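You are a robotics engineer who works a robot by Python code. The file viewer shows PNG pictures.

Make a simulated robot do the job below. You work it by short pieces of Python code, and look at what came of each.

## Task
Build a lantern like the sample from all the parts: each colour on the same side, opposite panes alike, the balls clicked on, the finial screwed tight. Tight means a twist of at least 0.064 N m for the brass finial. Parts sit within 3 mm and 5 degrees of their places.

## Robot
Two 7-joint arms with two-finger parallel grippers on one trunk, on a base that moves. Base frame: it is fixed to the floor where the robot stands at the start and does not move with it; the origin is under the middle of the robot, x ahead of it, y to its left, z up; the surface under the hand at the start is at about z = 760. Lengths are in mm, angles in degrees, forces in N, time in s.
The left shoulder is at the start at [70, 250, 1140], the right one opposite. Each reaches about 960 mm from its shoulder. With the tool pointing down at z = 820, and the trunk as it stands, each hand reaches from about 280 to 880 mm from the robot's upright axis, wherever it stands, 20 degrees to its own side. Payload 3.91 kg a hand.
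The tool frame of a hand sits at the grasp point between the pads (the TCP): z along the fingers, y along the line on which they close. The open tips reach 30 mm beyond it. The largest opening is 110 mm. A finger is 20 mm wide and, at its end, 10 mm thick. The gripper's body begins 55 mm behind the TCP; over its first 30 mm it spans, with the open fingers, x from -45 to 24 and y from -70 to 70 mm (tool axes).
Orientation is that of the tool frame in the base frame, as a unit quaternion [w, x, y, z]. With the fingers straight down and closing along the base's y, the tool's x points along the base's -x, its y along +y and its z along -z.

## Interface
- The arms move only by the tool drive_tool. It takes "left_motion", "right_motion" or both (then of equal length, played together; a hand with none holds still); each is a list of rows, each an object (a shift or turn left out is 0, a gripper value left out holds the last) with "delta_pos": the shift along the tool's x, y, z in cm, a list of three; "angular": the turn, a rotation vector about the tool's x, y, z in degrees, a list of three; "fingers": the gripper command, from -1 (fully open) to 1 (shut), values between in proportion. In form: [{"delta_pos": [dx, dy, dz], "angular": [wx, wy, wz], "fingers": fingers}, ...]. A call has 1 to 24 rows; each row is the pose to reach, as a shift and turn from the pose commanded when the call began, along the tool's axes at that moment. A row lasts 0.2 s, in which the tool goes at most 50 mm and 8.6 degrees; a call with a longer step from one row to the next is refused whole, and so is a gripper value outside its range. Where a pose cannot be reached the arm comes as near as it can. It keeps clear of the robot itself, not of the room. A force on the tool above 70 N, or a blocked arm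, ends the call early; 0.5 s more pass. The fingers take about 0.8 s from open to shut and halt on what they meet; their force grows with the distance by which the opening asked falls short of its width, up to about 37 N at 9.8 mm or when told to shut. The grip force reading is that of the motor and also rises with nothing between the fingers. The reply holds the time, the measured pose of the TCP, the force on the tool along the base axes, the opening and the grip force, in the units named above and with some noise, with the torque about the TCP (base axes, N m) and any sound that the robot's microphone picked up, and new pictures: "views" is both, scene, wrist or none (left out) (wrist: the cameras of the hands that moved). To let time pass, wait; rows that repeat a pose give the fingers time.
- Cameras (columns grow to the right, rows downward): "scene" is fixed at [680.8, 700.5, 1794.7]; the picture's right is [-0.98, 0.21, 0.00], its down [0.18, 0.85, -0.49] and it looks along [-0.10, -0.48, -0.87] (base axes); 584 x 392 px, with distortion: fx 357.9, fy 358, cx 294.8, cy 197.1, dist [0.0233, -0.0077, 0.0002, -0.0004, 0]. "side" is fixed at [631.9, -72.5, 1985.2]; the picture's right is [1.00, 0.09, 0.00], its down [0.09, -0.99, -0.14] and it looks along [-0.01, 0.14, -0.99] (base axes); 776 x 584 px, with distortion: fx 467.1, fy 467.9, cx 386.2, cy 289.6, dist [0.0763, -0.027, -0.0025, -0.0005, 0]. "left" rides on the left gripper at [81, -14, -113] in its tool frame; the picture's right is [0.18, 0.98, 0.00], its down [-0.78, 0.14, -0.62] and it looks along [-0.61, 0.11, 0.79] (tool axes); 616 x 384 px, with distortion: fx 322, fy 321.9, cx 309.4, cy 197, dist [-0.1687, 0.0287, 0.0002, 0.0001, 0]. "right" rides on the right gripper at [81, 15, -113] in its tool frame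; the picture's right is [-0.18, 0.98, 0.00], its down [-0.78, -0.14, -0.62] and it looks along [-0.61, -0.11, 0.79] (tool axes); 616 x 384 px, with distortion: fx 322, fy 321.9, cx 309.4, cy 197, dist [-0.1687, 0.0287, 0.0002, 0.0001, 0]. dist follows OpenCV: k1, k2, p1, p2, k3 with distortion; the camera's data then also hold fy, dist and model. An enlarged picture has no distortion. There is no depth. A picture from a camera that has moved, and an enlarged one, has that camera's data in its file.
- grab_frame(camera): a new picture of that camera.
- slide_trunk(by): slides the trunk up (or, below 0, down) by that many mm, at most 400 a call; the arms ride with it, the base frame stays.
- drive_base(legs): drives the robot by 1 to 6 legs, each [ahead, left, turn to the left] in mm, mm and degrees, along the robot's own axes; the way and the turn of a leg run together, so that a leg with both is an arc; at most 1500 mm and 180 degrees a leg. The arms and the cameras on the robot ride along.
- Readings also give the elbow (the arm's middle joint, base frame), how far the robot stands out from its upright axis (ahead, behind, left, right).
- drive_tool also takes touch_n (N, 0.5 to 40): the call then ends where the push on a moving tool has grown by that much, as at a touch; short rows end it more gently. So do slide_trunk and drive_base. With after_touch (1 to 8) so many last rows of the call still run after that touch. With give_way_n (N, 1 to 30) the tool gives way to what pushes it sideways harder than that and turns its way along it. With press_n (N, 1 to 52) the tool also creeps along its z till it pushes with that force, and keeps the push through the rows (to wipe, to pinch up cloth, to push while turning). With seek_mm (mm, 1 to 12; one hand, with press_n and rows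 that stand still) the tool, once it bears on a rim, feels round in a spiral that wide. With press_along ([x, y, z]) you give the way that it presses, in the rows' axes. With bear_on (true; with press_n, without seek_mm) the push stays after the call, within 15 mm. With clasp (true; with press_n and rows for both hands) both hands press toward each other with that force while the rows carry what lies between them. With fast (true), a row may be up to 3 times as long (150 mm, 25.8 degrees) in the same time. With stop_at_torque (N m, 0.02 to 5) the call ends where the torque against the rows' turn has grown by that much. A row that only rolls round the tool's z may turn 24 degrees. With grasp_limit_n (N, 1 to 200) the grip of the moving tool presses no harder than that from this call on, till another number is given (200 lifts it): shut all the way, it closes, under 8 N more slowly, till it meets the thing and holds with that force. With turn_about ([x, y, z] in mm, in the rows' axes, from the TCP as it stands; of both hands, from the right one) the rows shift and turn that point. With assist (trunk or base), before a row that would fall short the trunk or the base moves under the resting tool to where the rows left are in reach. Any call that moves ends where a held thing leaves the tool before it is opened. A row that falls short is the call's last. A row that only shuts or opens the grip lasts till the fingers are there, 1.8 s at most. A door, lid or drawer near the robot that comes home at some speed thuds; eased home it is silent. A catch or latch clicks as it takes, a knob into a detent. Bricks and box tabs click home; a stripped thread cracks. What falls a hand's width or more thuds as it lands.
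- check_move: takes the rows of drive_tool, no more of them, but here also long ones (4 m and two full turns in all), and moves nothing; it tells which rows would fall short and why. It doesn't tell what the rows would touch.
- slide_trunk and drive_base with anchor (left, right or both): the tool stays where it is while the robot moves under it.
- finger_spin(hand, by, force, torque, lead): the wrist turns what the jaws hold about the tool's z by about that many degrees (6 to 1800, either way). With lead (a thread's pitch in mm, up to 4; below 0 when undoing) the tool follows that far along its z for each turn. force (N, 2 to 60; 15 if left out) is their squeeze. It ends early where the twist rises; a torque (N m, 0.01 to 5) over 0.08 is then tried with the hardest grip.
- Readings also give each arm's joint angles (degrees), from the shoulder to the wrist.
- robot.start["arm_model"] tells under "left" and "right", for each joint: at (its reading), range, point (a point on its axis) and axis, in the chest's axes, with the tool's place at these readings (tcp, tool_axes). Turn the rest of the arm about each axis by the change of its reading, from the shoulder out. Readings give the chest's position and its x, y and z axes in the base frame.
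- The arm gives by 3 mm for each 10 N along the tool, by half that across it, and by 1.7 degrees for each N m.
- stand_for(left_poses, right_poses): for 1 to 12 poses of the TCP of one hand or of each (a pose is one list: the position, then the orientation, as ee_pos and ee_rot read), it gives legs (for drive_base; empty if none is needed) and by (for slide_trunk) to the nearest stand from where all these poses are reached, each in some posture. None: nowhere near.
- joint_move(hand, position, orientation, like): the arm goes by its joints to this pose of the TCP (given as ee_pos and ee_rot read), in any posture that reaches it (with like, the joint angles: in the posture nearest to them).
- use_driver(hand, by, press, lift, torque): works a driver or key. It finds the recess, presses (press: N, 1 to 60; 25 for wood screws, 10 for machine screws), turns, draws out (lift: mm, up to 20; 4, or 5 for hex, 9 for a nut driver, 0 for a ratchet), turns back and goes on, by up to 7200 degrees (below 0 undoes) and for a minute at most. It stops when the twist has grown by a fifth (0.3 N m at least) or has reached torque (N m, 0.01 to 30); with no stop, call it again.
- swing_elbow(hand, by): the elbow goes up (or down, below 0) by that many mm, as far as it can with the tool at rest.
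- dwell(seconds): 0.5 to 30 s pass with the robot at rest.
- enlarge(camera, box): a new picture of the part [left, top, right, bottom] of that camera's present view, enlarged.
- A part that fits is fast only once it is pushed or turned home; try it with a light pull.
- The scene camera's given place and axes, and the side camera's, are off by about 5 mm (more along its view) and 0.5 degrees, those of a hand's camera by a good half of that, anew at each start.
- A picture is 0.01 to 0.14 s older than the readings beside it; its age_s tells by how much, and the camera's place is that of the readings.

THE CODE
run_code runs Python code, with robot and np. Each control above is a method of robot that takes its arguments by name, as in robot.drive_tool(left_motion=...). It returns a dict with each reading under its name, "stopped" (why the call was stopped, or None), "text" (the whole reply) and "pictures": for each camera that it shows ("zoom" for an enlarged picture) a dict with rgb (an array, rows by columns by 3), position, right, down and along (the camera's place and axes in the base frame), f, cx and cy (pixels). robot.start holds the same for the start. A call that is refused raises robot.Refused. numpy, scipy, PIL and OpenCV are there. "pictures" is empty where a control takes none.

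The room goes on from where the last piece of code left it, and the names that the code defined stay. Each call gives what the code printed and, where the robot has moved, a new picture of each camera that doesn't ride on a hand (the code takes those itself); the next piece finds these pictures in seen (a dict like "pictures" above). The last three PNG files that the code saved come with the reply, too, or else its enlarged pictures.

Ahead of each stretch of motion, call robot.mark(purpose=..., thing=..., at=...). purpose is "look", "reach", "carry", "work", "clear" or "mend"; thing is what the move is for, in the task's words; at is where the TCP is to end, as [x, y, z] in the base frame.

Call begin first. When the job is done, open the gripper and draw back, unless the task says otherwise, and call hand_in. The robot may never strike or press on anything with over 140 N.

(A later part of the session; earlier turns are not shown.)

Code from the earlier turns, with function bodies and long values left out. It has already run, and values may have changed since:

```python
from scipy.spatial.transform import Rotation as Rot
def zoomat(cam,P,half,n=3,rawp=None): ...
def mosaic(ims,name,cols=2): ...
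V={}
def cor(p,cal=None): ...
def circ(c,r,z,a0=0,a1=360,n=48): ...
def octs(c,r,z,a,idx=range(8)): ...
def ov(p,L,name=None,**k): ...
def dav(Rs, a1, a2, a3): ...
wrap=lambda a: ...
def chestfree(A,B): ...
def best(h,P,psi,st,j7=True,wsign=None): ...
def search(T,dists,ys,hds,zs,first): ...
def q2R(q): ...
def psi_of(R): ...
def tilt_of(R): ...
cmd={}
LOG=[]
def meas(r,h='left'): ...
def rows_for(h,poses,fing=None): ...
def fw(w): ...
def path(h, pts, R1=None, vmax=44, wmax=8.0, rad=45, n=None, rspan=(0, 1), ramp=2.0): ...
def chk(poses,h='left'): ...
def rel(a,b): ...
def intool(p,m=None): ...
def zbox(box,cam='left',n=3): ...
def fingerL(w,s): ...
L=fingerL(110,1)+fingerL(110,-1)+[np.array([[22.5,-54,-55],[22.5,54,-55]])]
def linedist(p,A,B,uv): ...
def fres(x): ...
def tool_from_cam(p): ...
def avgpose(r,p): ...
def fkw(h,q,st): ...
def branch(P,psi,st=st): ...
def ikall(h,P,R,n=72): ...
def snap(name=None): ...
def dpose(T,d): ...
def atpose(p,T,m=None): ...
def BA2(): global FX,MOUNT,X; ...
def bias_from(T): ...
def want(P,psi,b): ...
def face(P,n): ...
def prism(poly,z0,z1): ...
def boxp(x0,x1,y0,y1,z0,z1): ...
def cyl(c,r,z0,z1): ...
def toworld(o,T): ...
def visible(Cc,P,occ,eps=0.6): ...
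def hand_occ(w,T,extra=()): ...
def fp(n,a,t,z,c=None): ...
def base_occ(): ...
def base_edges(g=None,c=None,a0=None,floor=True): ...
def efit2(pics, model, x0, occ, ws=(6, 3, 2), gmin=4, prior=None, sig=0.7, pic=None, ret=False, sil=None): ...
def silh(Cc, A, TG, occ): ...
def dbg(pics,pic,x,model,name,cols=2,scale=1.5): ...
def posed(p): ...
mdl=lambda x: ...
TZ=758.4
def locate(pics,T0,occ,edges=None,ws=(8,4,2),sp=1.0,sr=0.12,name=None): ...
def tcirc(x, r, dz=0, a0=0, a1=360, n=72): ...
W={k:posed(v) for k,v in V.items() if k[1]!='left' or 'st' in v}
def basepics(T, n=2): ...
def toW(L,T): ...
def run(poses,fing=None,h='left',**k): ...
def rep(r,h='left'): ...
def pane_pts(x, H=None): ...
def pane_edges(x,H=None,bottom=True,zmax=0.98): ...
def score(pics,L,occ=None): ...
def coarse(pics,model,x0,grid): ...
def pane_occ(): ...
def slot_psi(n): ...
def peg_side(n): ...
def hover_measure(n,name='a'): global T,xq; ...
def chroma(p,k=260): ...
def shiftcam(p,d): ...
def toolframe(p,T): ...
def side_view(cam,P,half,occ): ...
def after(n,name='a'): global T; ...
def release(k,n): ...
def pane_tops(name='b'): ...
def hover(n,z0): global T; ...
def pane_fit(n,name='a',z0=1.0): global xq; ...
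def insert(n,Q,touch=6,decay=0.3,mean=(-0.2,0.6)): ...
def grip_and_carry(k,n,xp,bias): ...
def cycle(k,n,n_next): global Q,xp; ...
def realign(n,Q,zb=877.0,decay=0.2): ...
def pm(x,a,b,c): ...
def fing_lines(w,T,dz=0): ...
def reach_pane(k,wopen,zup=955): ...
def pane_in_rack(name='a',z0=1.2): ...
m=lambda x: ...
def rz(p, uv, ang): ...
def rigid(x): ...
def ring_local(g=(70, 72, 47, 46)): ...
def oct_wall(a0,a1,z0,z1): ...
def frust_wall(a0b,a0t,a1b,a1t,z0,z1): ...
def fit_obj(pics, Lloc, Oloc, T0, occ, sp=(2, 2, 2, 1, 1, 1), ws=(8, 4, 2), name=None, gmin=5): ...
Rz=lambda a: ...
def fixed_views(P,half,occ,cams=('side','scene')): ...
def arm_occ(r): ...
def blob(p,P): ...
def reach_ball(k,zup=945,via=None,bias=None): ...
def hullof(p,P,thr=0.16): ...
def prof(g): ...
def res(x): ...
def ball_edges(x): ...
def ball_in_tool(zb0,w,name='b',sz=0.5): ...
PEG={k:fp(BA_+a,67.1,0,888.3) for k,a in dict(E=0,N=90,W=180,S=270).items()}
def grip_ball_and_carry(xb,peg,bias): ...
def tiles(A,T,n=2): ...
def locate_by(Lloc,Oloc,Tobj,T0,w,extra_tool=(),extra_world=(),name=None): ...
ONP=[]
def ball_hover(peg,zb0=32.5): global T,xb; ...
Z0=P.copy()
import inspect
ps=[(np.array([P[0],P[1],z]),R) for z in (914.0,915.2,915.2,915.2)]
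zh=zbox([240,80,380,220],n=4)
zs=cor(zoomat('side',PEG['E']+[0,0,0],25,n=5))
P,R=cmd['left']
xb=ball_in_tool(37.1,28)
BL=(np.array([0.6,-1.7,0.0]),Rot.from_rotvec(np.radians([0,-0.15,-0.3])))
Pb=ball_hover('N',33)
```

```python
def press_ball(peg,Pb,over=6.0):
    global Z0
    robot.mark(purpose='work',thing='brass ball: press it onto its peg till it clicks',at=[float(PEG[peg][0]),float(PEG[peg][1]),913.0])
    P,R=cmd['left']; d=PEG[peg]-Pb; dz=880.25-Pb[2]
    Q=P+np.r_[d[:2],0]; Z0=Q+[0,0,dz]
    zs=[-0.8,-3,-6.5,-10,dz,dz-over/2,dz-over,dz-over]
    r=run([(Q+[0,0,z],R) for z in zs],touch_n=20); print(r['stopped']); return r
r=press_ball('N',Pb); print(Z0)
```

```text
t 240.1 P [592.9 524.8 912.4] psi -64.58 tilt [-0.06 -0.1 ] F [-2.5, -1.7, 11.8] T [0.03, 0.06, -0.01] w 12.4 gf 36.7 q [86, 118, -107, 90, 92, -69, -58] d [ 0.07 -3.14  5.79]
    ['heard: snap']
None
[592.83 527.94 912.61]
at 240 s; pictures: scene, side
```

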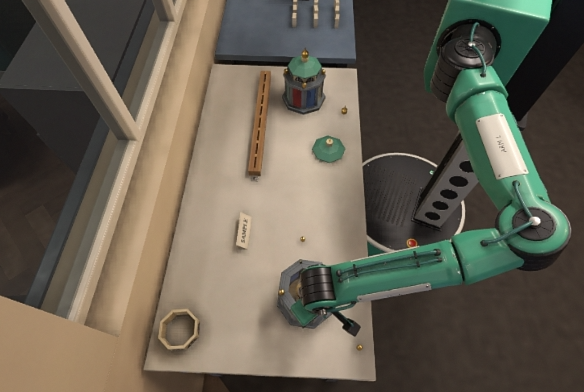

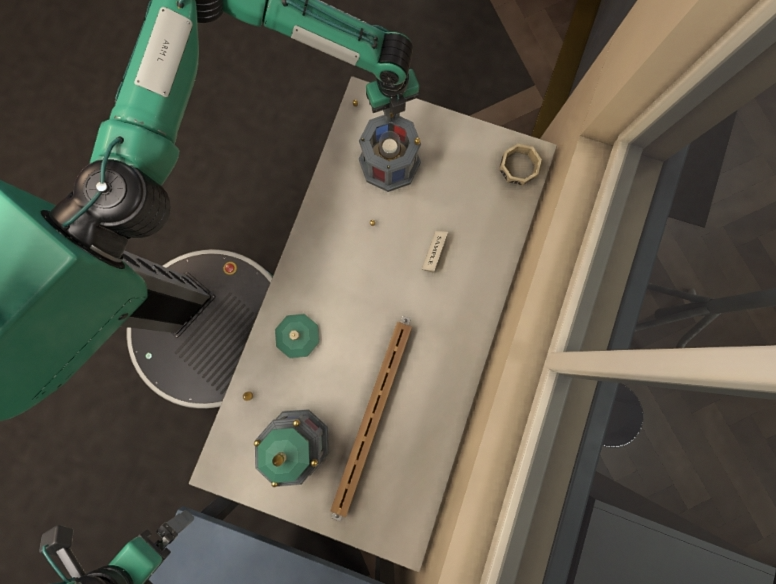

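```python
def pull_and_release(peg):
    robot.mark(purpose='work',thing='brass ball (light pull to check the click)',at=[float(PEG[peg][0]),float(PEG[peg][1]),914.0])
    P,R=cmd['left']; z0=P[2]+LOG[-1]['left_force'][2]/1.95
    r=run([(np.array([P[0],P[1],z]),R) for z in (z0-1.5,z0+1.4,z0+1.4,z0+1.4)])
    f=r['left_mean force'][2]; print('z0',z0,'pull',f)
    if f>-1.2: return False
    robot.mark(purpose='clear',thing='brass ball',at=[float(PEG[peg][0]),float(PEG[peg][1]),913.0])
    r=run([(np.array([P[0],P[1],z0]),R)]*2,[None,fw(24)]); ONP.append(peg); return True
if pull_and_release('N'):
    r=reach_ball('A',zup=948,via=925)
    snap(); xb=ball_in_tool(37.1,28); print(xb)
```

```text
t 241.0 P [592.9 524.8 912.4] psi -64.68 tilt [-0.12 -0.19] F [-1.8, -3.1, -7.1] T [0.0, -0.01, 0.04] w 12.4 gf 36.9 q [86, 119, -107, 91, 92, -69, -58] d [ 0.07 -3.14 -1.66]
    ['left_mean force: [-2.31, -2.52, -5.22]']
z0 912.6616493156124 pull -5.22
t 241.9 P [593.9 526.8 912.6] psi -64.58 tilt [-0.19  0.12] F [0.1, 0.1, -0.4] T [0.02, -0.01, -0.03] w 23.6 gf 0.1 q [85, 119, -107, 91, 92, -69, -58] d [ 1.07 -1.14 -0.06]
12 rows: every row is in reach
lowest tip over lantern 914.9156092335891
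t 244.8 P [485.  615.2 794.1] psi -65.25 tilt [ 0.19 -0.12] F [-0.5, -0.3, -0.2] T [-0.01, 0.04, 0.03] w 27.6 gf 0.1 q [98, 128, -128, 83, 89, -57, -74] d [ 0.22 -1.3  -0.3 ]
cam-derived TCP [485.71 615.67 793.8 ] d [ 0.93 -0.83 -0.6 ] [-0.18 -0.1  -0.21]
fit [ 0.25  0.49 37.6  -0.06 -0.17] sd [0.18 0.06 0.33 0.17 0.17] med px 0.46 n 81
[ 0.25  0.49 37.6  -0.06 -0.17]
at 245 s; pictures: scene, side, b.png
```

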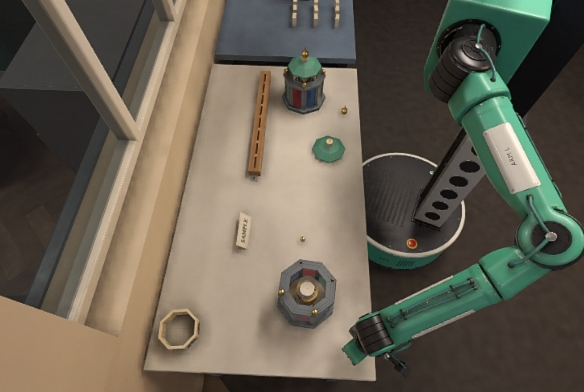

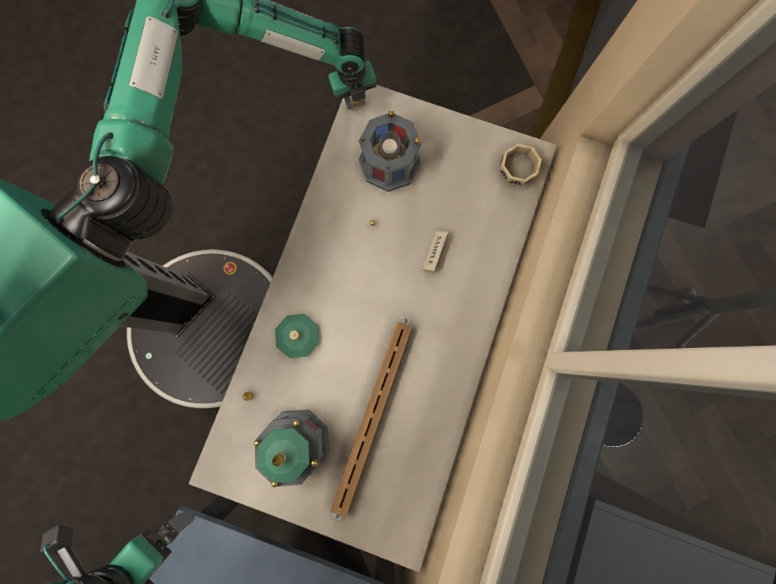

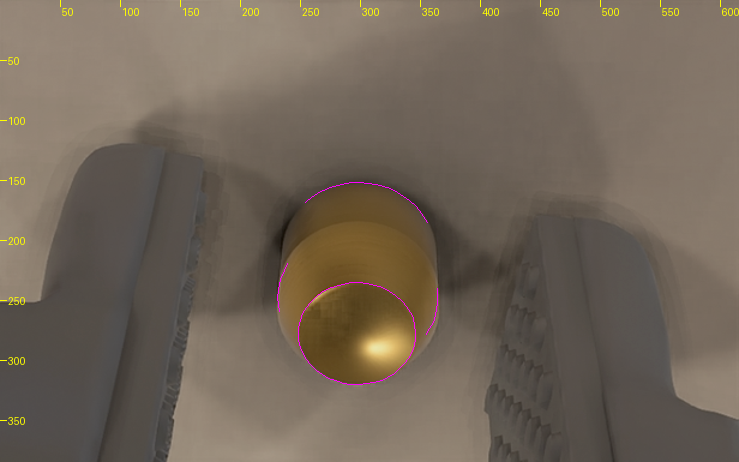

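```python
BL=(np.array([0.4,-1.0,0.3]),Rot.from_rotvec(np.radians([-0.1,-0.1,-0.2])))
r=grip_ball_and_carry(xb,'W',BL)
snap(); Pb=ball_hover('W',33); print(xb)
```

```text
t 246.5 P [486.  614.6 791. ] psi -65.25 tilt [ 0.13 -0.22] F [-0.5, 0.2, 3.7] T [-0.01, -0.01, -0.02] w 12.6 gf 37.4 q [98, 128, -129, 82, 89, -57, -74] d [ 0.88 -2.32  1.2 ]
    ['left_mean force: [-0.07, 0.27, 0.74]']
13 rows: every row is in reach
lowest ball over lantern 910.4502458963434
t 249.6 P [527.3 455.9 926.1] psi -64.93 tilt [0. 0.] F [0.3, -0.8, 0.1] T [0.01, 0.04, -0.02] w 12.6 gf 37.0 q [84, 126, -106, 110, 86, -70, -46] d [ 0.63 -2.58  0.4 ]
cam-derived TCP [527.41 457.31 923.94] d [ 0.74 -1.17 -1.76] [-0.06 -0.08 -0.04]
fit [ 0.14  0.59 -0.28  0.01 -0.01  0.03] sd [0.08 0.03 0.11 0.07 0.07 0.08] med px 0.23 n 119
located [527.23 456.06 925.31] psi -64.91 tilt [-0.02  0.01] bias [ 0.56 -2.43 -0.39] [-0.09 -0.08 -0.11]
fit [-0.04  0.18 33.41 -0.53 -0.28] sd [0.21 0.11 0.4  0.39 0.34] med px 0.34 n 59
ball bottom - peg [ 0.33 -1.38  3.6 ]
[-0.04  0.18 33.41 -0.53 -0.28]
at 250 s; pictures: scene, side, a.png
```

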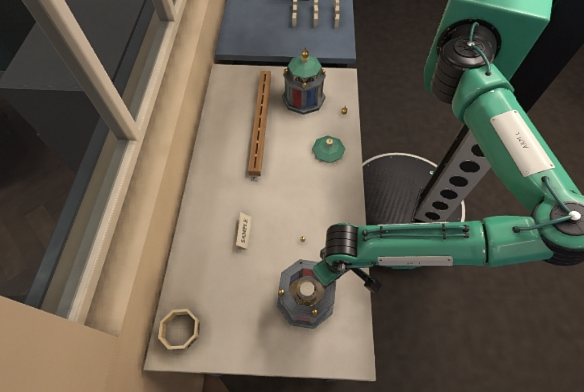

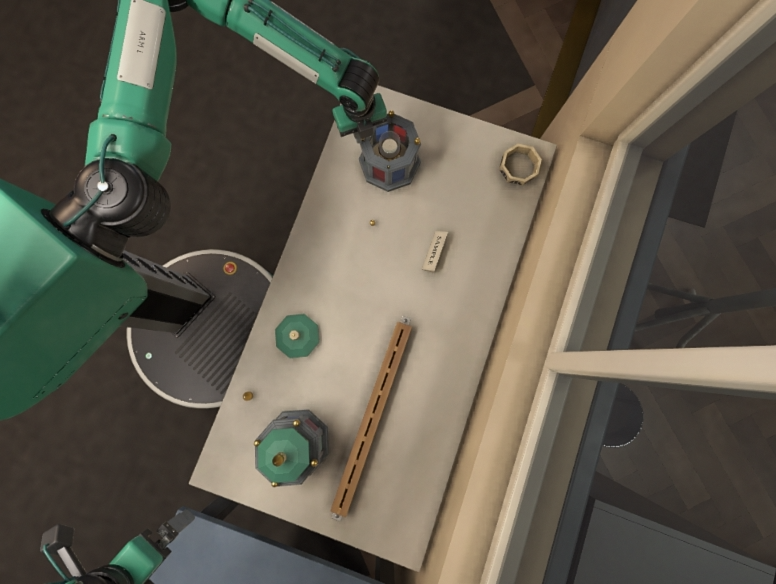

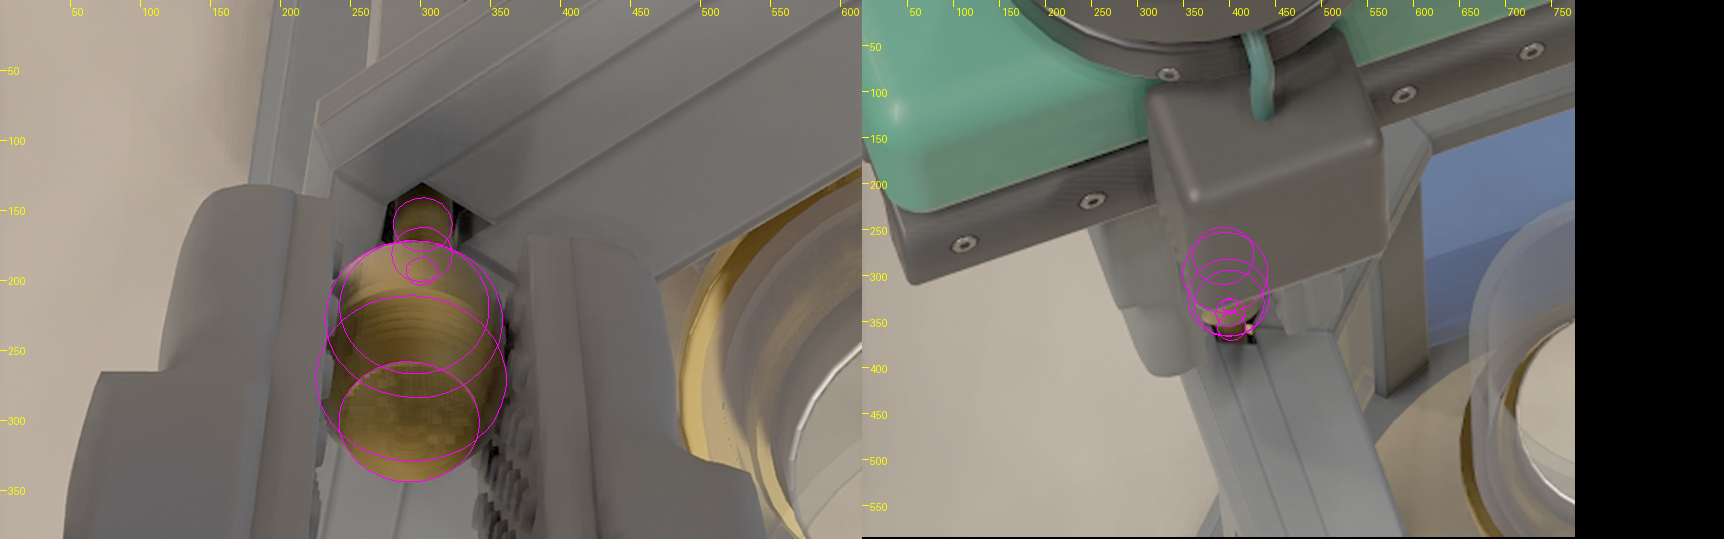

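```python
r=press_ball('W',Pb); print(Z0)
```

```text
t 251.3 P [526.5 457.2 912.9] psi -64.93 tilt [ 0.19 -0.12] F [-0.8, -2.2, 10.9] T [-0.02, -0.02, 0.02] w 12.6 gf 36.7 q [84, 126, -108, 109, 86, -68, -46] d [ 0.16 -2.66  4.85]
    ['heard: snap']
None
[526.34 459.86 914.05]
at 251 s; pictures: scene, side
```

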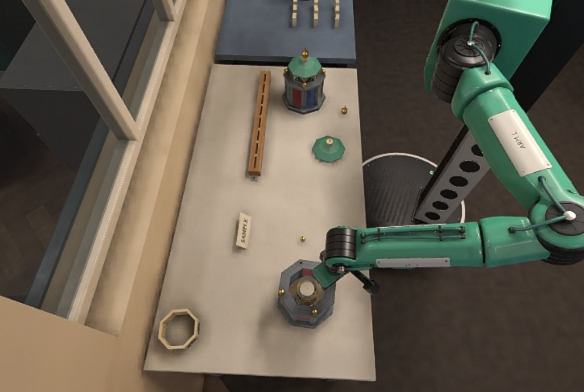

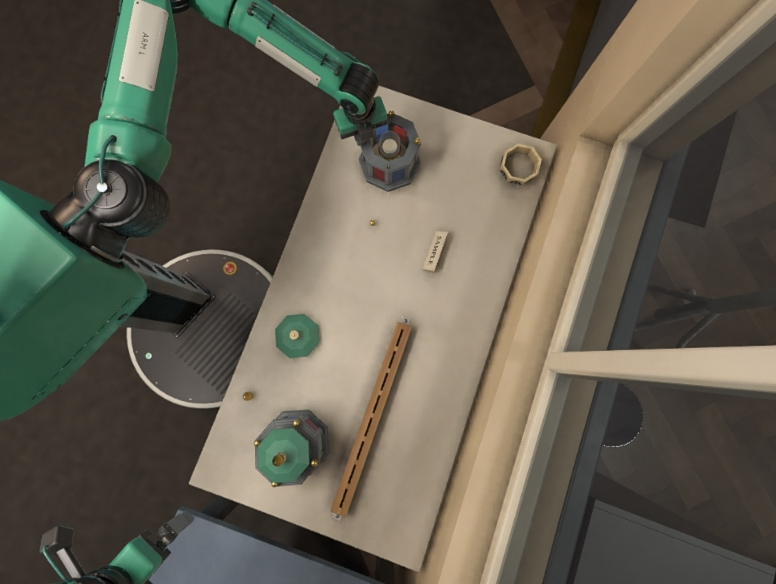

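```python
def pull_and_release(peg):
    robot.mark(purpose='work',thing='brass ball (light pull to check the click)',at=[float(PEG[peg][0]),float(PEG[peg][1]),914.0])
    P,R=cmd['left']; z0=P[2]+LOG[-1]['left_force'][2]/2.2
    r=run([(np.array([P[0],P[1],z]),R) for z in (z0-1.5,z0+1.4,z0+1.4,z0+1.4)])
    f=r['left_mean force'][2]; print('z0',z0,'pull',f)
    if f>-1.2: return False
    robot.mark(purpose='clear',thing='brass ball',at=[float(PEG[peg][0]),float(PEG[peg][1]),913.0])
    r=run([(np.array([P[0],P[1],z0]),R)]*2,[None,fw(24)]); ONP.append(peg); return True
if pull_and_release('W'):
    r=reach_ball('D',zup=948,via=925)
    snap(); xb=ball_in_tool(37.1,28); print(xb)
```

```text
t 252.2 P [526.6 457.3 913. ] psi -64.93 tilt [ 0.13 -0.22] F [1.0, -4.1, -4.1] T [-0.06, -0.1, 0.03] w 12.6 gf 37.7 q [84, 126, -108, 110, 86, -68, -46] d [ 0.26 -2.56 -1.4 ]
    ['left_mean force: [1.08, -4.57, -4.52]']
z0 913.0044643805593 pull -4.52
t 252.9 P [526.2 457.4 912.4] psi -64.99 tilt [0.12 0.19] F [0.7, 0.3, 0.4] T [-0.02, 0.02, 0.0] w 23.4 gf 0.0 q [84, 126, -107, 110, 85, -68, -46] d [-0.14 -2.46 -0.6 ]
13 rows: every row is in reach
lowest tip over lantern 907.2712670958257
t 255.9 P [564.4 283.4 794.4] psi -64.84 tilt [0.16 0.04] F [0.2, -0.6, 0.3] T [0.01, -0.01, 0.0] w 27.4 gf 0.1 q [74, 98, -117, 111, 74, -50, -11] d [ 0.78 -1.47  0.  ]
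cam-derived TCP [563.06 282.97 791.76] d [-0.56 -1.91 -2.64] [0.06 0.08 0.05]
fit [ 0.36  0.56 37.29 -0.07 -0.21] sd [0.18 0.06 0.33 0.17 0.17] med px 0.51 n 80
[ 0.36  0.56 37.29 -0.07 -0.21]
at 256 s; pictures: scene, side, b.png
```

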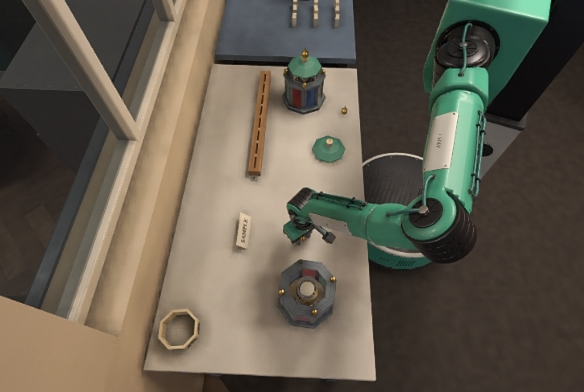

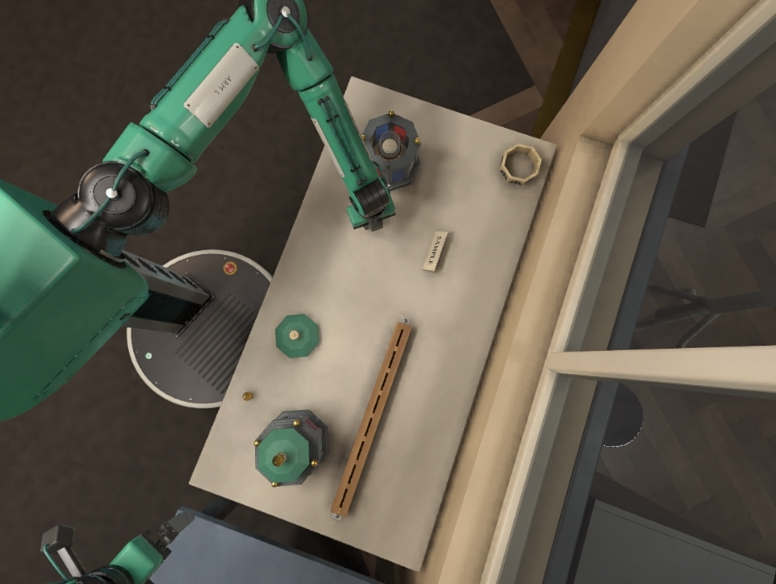

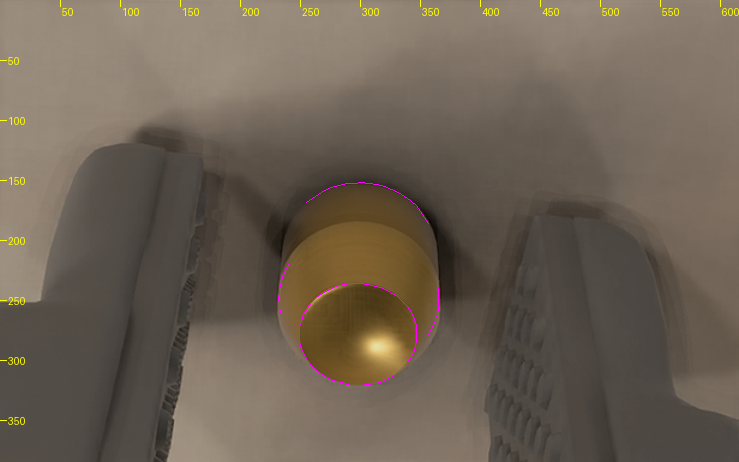

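```python
BL=(np.array([0.3,-1.8,0.0]),Rot.from_rotvec(np.radians([0,0,-0.1])))
r=grip_ball_and_carry(xb,'S',BL)
snap(); Pb=ball_hover('S',33); print(xb)
```

```text
t 257.0 P [564.  283.8 789.6] psi -64.84 tilt [0.06 0.1 ] F [-0.8, -0.5, 0.8] T [-0.01, 0.01, -0.02] w 12.7 gf 36.9 q [74, 97, -117, 110, 74, -50, -11] d [ 0.02 -1.64 -0.51]
    ['left_mean force: [-0.34, -0.21, 0.57]']
11 rows: every row is in reach
lowest ball over lantern 911.9221852904244
t 259.7 P [598.9 391.7 925.9] psi -64.84 tilt [-0.04  0.16] F [-0.1, 0.0, 0.7] T [-0.02, 0.0, 0.0] w 12.7 gf 36.9 q [86, 114, -105, 107, 86, -72, -37] d [ 2.54 -3.06 -0.1 ]
cam-derived TCP [597.01 391.23 924.3 ] d [ 0.66 -3.53 -1.7 ] [ 0.1   0.1  -0.05]
fit [ 0.48 -0.49 -0.39 -0.01 -0.02  0.11] sd [0.05 0.05 0.06 0.08 0.08 0.07] med px 0.21 n 131
located [597.37 391.94 925.49] psi -65.00 tilt [-0.09  0.13] bias [ 1.01 -2.82 -0.51] [ 0.13  0.09 -0.1 ]
fit [-0.37  0.24 33.31 -0.57 -0.41] sd [0.2  0.1  0.39 0.37 0.31] med px 0.31 n 66
ball bottom - peg [ 1.03 -1.18  3.87]
[-0.37  0.24 33.31 -0.57 -0.41]
at 260 s; pictures: scene, side, a.png
```

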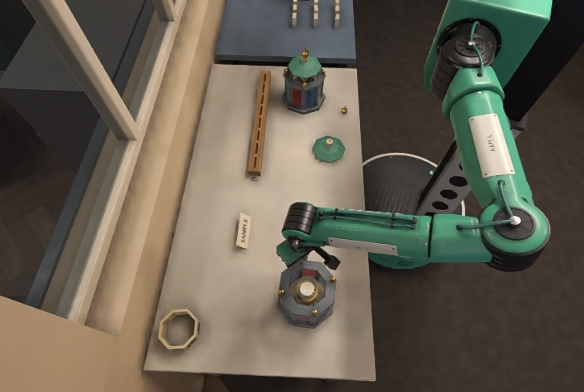

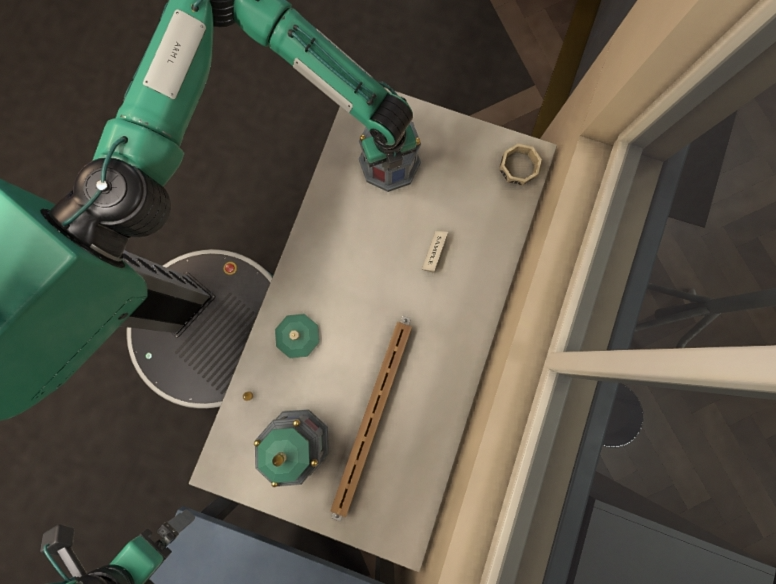

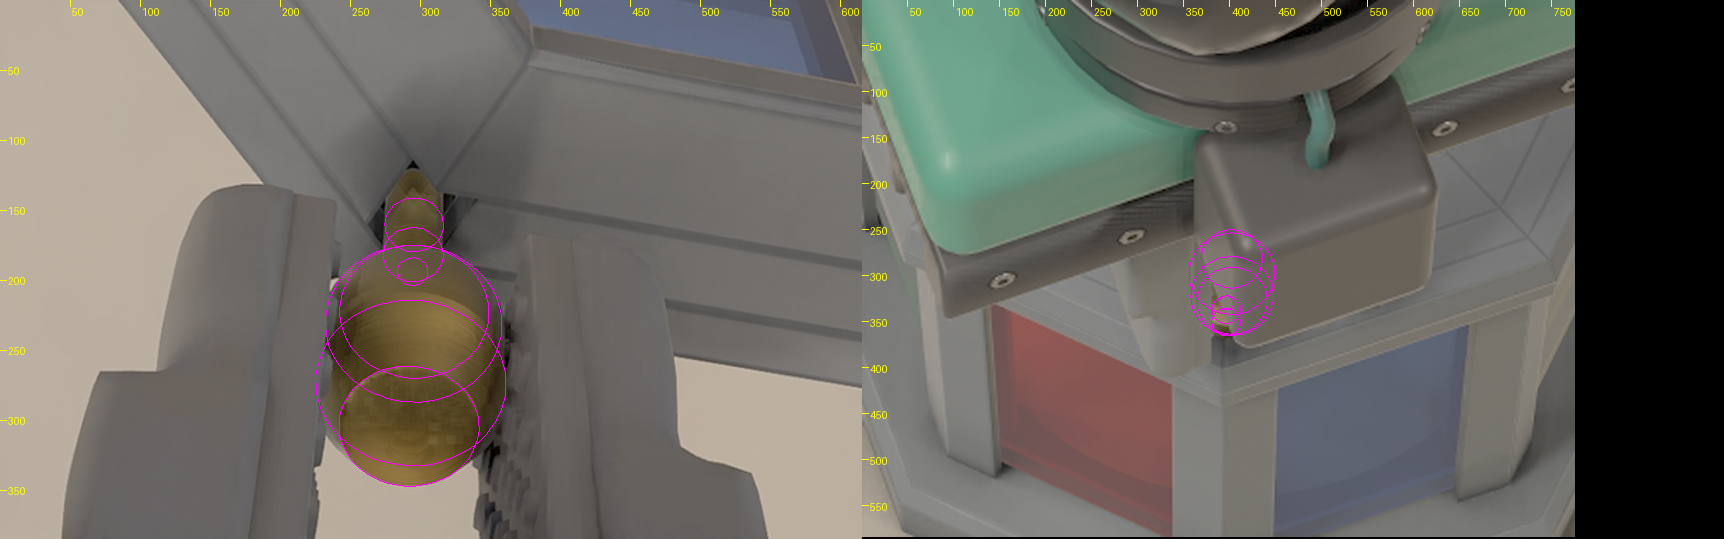

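```python
r=press_ball('S',Pb); print(Z0)
```

```text
t 261.6 P [597.6 390.9 911.8] psi -64.93 tilt [ 0.1  -0.06] F [0.7, -3.2, 11.5] T [-0.04, 0.02, 0.0] w 12.7 gf 36.6 q [85, 113, -107, 106, 86, -69, -37] d [ 2.27 -5.05  3.72]
    ['heard: snap']
None
[595.33 395.95 914.08]
at 262 s; pictures: scene, side
```

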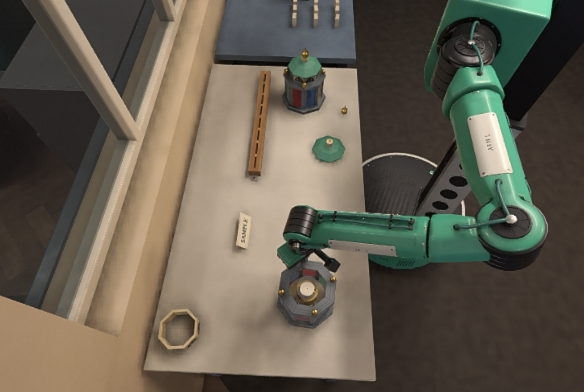

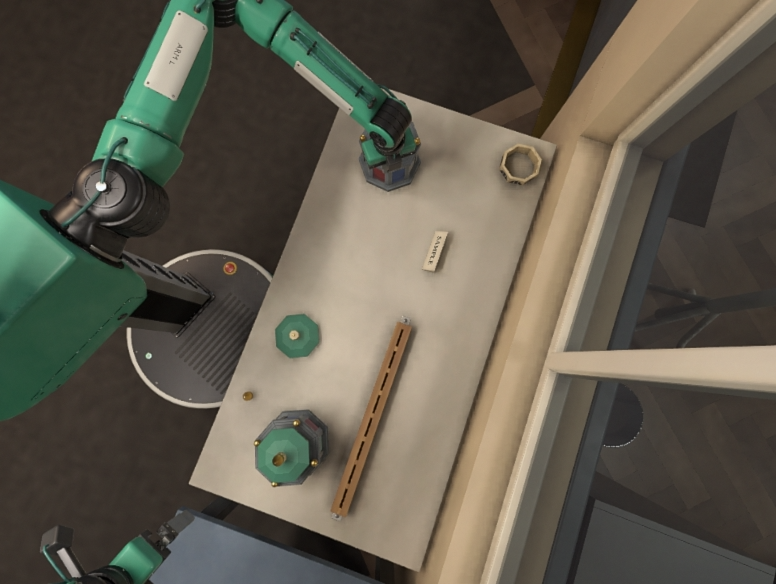

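```python
cmd['left']=(cmd['left'][0]+[0.2,-1.0,0],cmd['left'][1]) if False else cmd['left']
ok=pull_and_release('S'); print(ok,ONP)
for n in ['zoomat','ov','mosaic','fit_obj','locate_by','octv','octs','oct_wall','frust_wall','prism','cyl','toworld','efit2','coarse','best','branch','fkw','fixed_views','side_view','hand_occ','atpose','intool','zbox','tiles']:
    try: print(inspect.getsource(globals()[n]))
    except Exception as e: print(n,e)
```

```text
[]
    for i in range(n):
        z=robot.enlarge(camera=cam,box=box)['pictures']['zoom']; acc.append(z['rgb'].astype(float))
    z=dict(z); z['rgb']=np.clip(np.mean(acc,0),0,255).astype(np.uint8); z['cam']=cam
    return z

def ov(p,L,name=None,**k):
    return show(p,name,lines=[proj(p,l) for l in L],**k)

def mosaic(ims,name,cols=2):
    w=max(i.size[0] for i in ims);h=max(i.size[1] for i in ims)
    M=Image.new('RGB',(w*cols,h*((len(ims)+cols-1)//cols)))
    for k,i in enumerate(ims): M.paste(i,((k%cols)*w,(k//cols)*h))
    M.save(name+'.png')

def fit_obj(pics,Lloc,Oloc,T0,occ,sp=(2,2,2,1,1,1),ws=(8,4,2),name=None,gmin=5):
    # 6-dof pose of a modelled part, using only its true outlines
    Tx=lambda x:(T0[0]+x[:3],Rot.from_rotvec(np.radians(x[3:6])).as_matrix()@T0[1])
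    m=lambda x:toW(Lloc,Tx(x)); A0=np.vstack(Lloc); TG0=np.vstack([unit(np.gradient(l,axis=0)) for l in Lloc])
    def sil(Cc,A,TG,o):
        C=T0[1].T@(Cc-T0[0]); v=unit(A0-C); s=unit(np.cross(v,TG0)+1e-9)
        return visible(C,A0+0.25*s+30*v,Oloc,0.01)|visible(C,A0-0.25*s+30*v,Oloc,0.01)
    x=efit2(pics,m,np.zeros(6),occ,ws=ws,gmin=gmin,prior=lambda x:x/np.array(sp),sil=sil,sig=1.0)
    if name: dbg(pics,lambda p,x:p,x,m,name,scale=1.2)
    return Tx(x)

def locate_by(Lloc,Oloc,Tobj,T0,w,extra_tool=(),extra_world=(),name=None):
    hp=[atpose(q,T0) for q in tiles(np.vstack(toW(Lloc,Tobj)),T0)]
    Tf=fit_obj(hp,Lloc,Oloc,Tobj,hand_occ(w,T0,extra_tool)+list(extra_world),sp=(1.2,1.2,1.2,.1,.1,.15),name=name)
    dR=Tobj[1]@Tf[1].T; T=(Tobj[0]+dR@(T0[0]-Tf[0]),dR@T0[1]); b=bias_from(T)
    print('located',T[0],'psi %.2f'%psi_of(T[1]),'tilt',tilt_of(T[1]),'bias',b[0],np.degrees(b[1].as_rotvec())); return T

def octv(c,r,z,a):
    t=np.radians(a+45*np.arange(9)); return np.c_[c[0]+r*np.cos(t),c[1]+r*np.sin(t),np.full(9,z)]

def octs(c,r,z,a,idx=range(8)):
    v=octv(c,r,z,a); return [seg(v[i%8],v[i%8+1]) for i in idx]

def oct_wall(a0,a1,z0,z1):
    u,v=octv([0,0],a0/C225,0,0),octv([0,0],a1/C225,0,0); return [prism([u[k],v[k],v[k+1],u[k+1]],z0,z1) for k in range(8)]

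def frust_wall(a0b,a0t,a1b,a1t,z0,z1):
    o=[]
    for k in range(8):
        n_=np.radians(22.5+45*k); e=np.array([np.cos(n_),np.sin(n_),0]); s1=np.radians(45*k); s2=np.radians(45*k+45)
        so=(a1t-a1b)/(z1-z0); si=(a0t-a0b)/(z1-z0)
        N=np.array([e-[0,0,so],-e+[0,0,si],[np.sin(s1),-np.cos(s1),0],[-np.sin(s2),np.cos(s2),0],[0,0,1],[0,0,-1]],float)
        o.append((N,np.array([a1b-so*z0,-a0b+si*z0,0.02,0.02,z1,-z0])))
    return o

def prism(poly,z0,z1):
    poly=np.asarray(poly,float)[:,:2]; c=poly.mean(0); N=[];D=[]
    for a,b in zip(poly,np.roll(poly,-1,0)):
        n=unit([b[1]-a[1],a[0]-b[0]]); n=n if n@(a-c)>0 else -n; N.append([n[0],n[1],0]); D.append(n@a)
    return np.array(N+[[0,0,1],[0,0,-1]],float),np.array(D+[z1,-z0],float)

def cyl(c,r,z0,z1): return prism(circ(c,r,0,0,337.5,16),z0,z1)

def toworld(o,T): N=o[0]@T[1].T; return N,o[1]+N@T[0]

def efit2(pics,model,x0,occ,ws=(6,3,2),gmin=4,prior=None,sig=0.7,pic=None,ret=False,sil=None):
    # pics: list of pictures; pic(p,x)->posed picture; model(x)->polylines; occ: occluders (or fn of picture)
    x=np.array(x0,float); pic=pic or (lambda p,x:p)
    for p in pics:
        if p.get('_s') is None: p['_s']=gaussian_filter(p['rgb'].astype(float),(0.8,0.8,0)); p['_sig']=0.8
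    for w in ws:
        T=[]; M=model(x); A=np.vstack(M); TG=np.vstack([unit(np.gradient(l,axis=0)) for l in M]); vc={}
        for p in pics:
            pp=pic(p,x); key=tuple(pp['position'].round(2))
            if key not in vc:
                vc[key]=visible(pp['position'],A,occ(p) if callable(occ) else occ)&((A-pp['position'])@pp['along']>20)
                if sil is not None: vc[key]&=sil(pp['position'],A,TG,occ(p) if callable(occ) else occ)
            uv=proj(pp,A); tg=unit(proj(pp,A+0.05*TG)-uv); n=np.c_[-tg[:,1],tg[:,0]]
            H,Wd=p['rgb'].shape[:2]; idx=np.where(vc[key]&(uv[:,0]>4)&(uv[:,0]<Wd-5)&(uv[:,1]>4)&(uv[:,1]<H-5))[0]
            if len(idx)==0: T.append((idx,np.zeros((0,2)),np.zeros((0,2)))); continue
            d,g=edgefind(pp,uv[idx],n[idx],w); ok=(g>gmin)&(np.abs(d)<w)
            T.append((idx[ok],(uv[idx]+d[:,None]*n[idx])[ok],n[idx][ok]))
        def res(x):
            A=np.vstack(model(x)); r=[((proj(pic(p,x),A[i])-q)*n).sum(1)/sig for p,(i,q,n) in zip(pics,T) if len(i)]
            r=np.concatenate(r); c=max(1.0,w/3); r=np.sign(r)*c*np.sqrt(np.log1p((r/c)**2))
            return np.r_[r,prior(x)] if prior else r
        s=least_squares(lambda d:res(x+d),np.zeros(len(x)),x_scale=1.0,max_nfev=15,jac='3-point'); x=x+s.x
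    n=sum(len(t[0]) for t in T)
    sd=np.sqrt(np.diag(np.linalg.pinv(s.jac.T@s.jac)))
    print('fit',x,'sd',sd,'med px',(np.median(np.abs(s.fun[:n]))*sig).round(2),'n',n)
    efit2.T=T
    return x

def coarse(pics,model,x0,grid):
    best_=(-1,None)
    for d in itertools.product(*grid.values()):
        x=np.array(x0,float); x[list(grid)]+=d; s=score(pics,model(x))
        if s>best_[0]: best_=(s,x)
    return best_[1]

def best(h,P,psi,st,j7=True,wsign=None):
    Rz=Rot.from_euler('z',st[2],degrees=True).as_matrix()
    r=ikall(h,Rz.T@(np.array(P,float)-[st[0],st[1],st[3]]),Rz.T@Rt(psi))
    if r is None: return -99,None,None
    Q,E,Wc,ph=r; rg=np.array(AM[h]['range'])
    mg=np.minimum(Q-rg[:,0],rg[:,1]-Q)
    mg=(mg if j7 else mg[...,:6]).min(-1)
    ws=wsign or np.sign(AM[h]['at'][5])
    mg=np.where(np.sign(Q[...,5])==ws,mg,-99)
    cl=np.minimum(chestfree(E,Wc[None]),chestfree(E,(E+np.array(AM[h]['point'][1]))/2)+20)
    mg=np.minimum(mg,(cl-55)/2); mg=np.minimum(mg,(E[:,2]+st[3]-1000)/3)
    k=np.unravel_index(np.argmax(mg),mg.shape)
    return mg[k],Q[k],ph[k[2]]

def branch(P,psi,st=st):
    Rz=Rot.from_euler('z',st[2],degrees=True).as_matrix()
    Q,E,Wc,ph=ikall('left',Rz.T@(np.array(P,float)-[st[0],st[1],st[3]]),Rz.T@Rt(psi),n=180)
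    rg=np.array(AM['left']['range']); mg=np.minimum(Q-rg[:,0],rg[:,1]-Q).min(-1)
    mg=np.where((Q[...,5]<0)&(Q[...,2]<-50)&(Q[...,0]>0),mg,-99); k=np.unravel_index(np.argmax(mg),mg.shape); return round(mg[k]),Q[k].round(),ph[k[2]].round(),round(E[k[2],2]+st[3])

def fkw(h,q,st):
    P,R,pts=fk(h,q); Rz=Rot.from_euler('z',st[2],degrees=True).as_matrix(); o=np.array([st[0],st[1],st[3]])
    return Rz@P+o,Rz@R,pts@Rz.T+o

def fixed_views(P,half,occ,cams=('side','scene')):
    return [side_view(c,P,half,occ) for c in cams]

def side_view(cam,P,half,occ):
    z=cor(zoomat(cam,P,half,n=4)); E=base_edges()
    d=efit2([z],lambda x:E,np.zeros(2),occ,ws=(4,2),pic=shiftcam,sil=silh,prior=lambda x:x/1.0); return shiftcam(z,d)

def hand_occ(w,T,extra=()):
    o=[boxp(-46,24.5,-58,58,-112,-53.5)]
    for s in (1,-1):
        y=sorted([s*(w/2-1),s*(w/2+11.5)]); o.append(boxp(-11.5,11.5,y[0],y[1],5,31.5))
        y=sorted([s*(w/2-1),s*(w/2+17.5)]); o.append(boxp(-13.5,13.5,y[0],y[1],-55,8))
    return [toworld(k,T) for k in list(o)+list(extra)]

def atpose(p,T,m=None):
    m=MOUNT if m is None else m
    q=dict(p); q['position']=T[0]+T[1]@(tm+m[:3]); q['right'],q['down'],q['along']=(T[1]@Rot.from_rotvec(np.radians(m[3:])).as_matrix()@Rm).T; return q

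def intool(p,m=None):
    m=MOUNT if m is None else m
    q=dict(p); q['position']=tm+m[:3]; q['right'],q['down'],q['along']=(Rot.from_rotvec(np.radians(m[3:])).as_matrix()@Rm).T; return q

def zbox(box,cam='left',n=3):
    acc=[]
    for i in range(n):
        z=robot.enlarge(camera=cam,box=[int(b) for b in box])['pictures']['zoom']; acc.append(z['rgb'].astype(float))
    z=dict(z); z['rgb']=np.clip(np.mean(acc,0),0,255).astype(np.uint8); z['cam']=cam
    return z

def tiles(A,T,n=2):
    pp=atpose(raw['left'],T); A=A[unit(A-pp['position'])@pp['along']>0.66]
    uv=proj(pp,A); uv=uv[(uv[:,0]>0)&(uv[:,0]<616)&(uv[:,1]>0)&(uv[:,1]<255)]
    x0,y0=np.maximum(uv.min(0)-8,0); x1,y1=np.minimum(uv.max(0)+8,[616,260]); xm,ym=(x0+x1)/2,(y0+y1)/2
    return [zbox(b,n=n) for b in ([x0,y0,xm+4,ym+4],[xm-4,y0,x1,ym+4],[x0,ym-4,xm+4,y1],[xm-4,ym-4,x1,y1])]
at 263 s; pictures: scene, side
```

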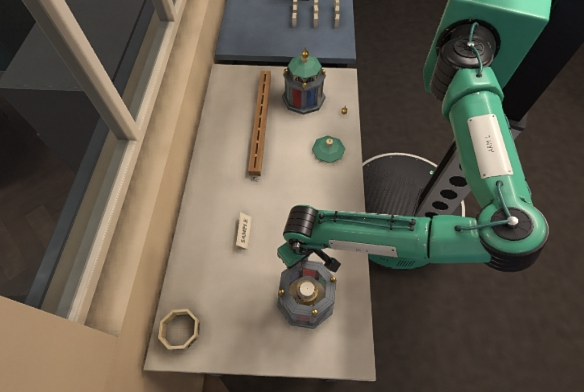

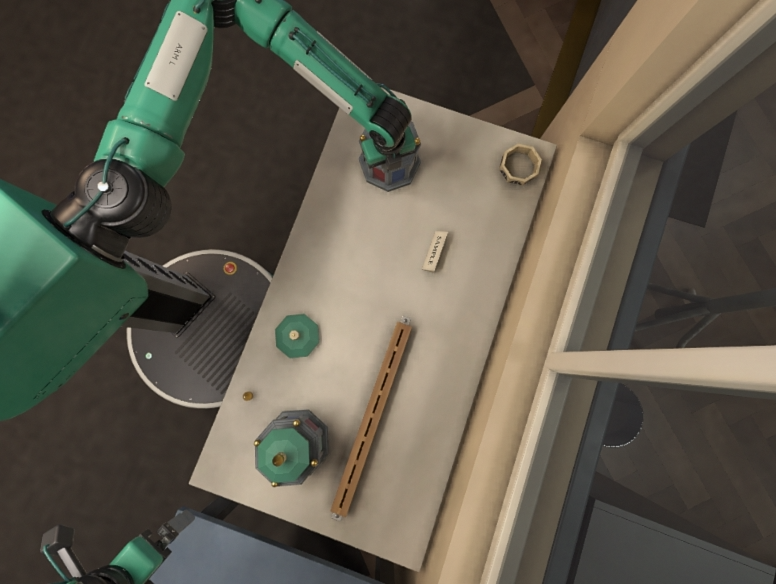

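```python
print(ok,ONP,LOG[-2]['left_mean force'],LOG[-1]['left_grip_width'],cmd['left'][0])
DC=np.array([943.3,474.0]); DT=793.7; DA=15.0
D1={c:cor(zoomat(c,np.r_[DC,778],68,n=6)) for c in ('side','scene')}
L=octs(DC,53,DT,DA)+octs(DC,53,TZ+5,DA)
S1={c:cor(zoomat(c,np.array([429.5,-296.8,920]),85,n=6)) for c in ('side','scene')}
mosaic([ov(D1['side'],[],scale=1.15),ov(D1['scene'],[],scale=1.5),ov(D1['side'],L,scale=1.15),ov(D1['scene'],L,scale=1.5)],'a')
mosaic([ov(S1['side'],[],scale=1.15,gamma=0.7),ov(S1['scene'],[],scale=1.5,gamma=0.7)],'b')
print([k for k in W.keys()],[k for k in V.keys()])
```

```text
Traceback (most recent call last):
  File "code101", line 1, in <module>
    print(ok,ONP,LOG[-2]['left_mean force'],LOG[-1]['left_grip_width'],cmd['left'][0])
                 ~~~~~~~^^^^^^^^^^^^^^^^^^^
KeyError: 'left_mean force'
at 263 s; pictures: none, as the robot has not moved
```

```python
print(ok,ONP,cmd['left'][0])
for r in LOG[-3:]: print(r['t'],r['left_ee_pos'],r['left_force'],r.get('left_mean force'),r['left_grip_width'],r['stopped'])
```

```text
False ['E', 'N', 'W'] [595.33 395.95 914.7 ]
259.7 [598.9, 391.7, 925.9] [-0.1, 0.0, 0.7] None 12.7 None
261.6 [597.6, 390.9, 911.8] [0.7, -3.2, 11.5] None 12.7 None
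262.5 [596.2, 392.2, 914.4] [3.0, -3.4, -0.5] [2.82, -3.48, -1.09] 12.7 None
at 263 s; pictures: none, as the robot has not moved
```

```python
robot.mark(purpose='work',thing='brass ball (light pull to check the click)',at=[596.7,393.0,914.5])
P,R=cmd['left']; Q=P+[0.6,-0.8,1.4]
r=run([(Q,R)]*3)
```

```text
t 263.2 P [597.2 392.4 914.3] psi -64.93 tilt [-0.16 -0.04] F [0.4, -1.8, -1.3] T [-0.06, 0.0, 0.0] w 12.7 gf 36.8 q [85, 114, -106, 106, 86, -70, -37] d [ 1.27 -2.75 -1.8 ]
    ['left_mean force: [0.46, -2.31, -1.12]']
at 263 s; pictures: scene, side
```

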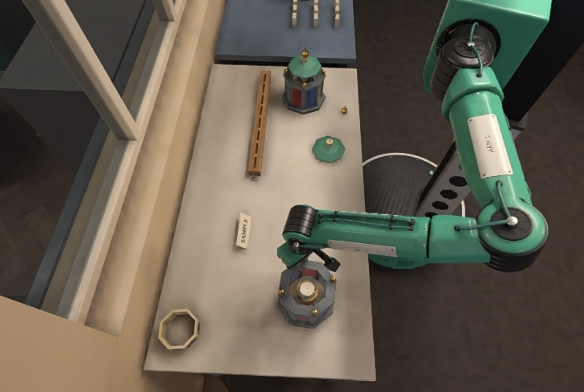

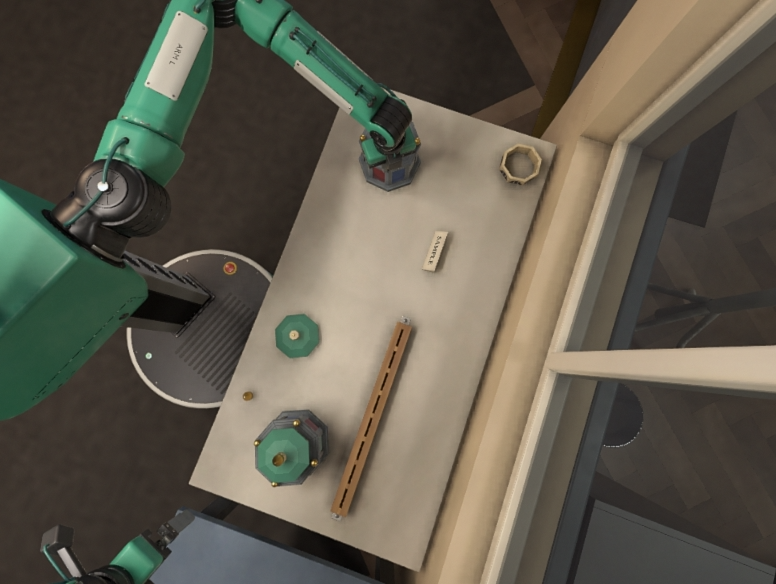

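```python
snap(); Pb=ball_hover('S',33.3); print(xb,Pb)
print(LOG[-1]['text'])
```

```text
cam-derived TCP [596.56 393.23 914.2 ] d [ 0.64 -1.91 -1.9 ] [-0.01  0.13 -0.05]
fit [-0.03 -0.18 -1.17 -0.02 -0.01  0.05] sd [0.05 0.05 0.06 0.08 0.08 0.08] med px 0.17 n 113
located [596.86 392.98 915.4 ] psi -64.99 tilt [-0.16 -0.  ] bias [ 0.93 -2.17 -0.71] [-0.    0.16 -0.09]
fit [-0.39  0.2  33.36 -0.47 -0.28] sd [0.2  0.1  0.38 0.35 0.3 ] med px 0.27 n 66
ball bottom - peg [ 0.46 -0.25 -6.27]
[-0.39  0.2  33.36 -0.47 -0.28] [597.12 392.71 882.03]
t: 263.2
left_ee_pos: [597.2, 392.4, 914.3]
left_ee_rot: [-0.001, 0.537, 0.844, -0.001]
left_force: [0.4, -1.8, -1.3]
left_mean force: [0.46, -2.31, -1.12]
left_wrist_torque: [-0.06, 0.0, 0.0]
left_grip_width: 12.7
left_gripper_force: 36.8
left_joint angles: [85.4, 113.7, -105.9, 106.3, 86.0, -70.0, -36.9]
left_elbow: [277.7, 538.0, 1234.7]
right_ee_pos: [315.8, -386.1, 1229.0]
right_ee_rot: [-0.001, 0.301, 0.954, 0.0]
right_force: [0.3, 0.0, -1.0]
right_mean force: [0.26, 0.18, 0.04]
right_wrist_torque: [0.03, -0.05, -0.02]
right_grip_width: 110.1
right_gripper_force: 0.1
right_joint angles: [99.7, 33.0, -71.4, 109.5, -73.6, 109.4, -99.3]
right_elbow: [58.0, -621.9, 1295.2]
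left joints allow a turn about the tool's z of: [130.0, -210.0]
trunk travel left (down, up): [-662.0, 278.0]
robot x, y, heading: [-21.8, -12.0, -35.0]
stands out: [533.0, 290.0, 748.0, 527.0]
chest position: [-16.7, -15.2, 1228.0]
chest axes: [[0.8191, -0.5736, -0.0026], [0.5736, 0.8191, -0.0014], [0.0029, -0.0003, 1.0]]
at 263 s; pictures: a.png
```

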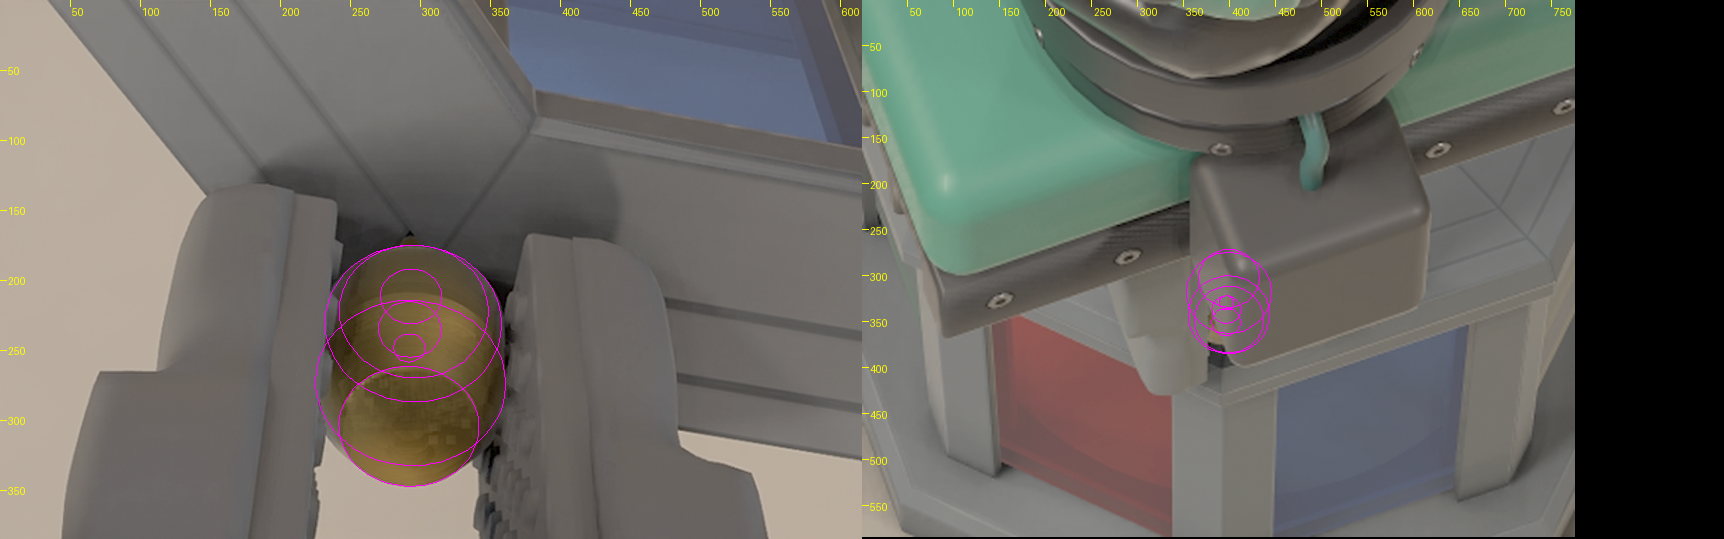

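```python
robot.mark(purpose='mend',thing='brass ball: lift it clear of its peg',at=[596.7,393.0,926.0])
P,R=cmd['left']; Q=P+[-0.3,-0.3,0]
r=run([(Q+[0,0,z],R) for z in (3,8,11)])
snap(); Pb=ball_hover('S',33.3); print(xb,Pb)
```

```text
t 264.1 P [597.3 392.5 925.7] psi -64.93 tilt [-0.04  0.16] F [-0.6, 0.2, -0.4] T [0.0, 0.01, 0.0] w 12.7 gf 37.2 q [85, 114, -104, 107, 86, -72, -37] d [ 1.67 -2.35 -1.4 ]
cam-derived TCP [596.21 394.34 925.64] d [ 0.58 -0.5  -1.47] [ 0.1   0.06 -0.05]
fit [ 0.05  0.15 -0.64 -0.03 -0.03  0.07] sd [0.05 0.05 0.07 0.08 0.08 0.07] med px 0.27 n 125
located [596.65 393.24 926.28] psi -65.01 tilt [-0.07  0.15] bias [ 1.03 -1.6  -0.82] [ 0.15  0.07 -0.11]
fit [-0.43  0.2  33.36 -0.38 -0.45] sd [0.2  0.11 0.38 0.37 0.3 ] med px 0.25 n 66
ball bottom - peg [0.32 0.07 4.61]
[-0.43  0.2  33.36 -0.38 -0.45] [596.97 393.03 892.91]
at 264 s; pictures: scene, side, a.png
```

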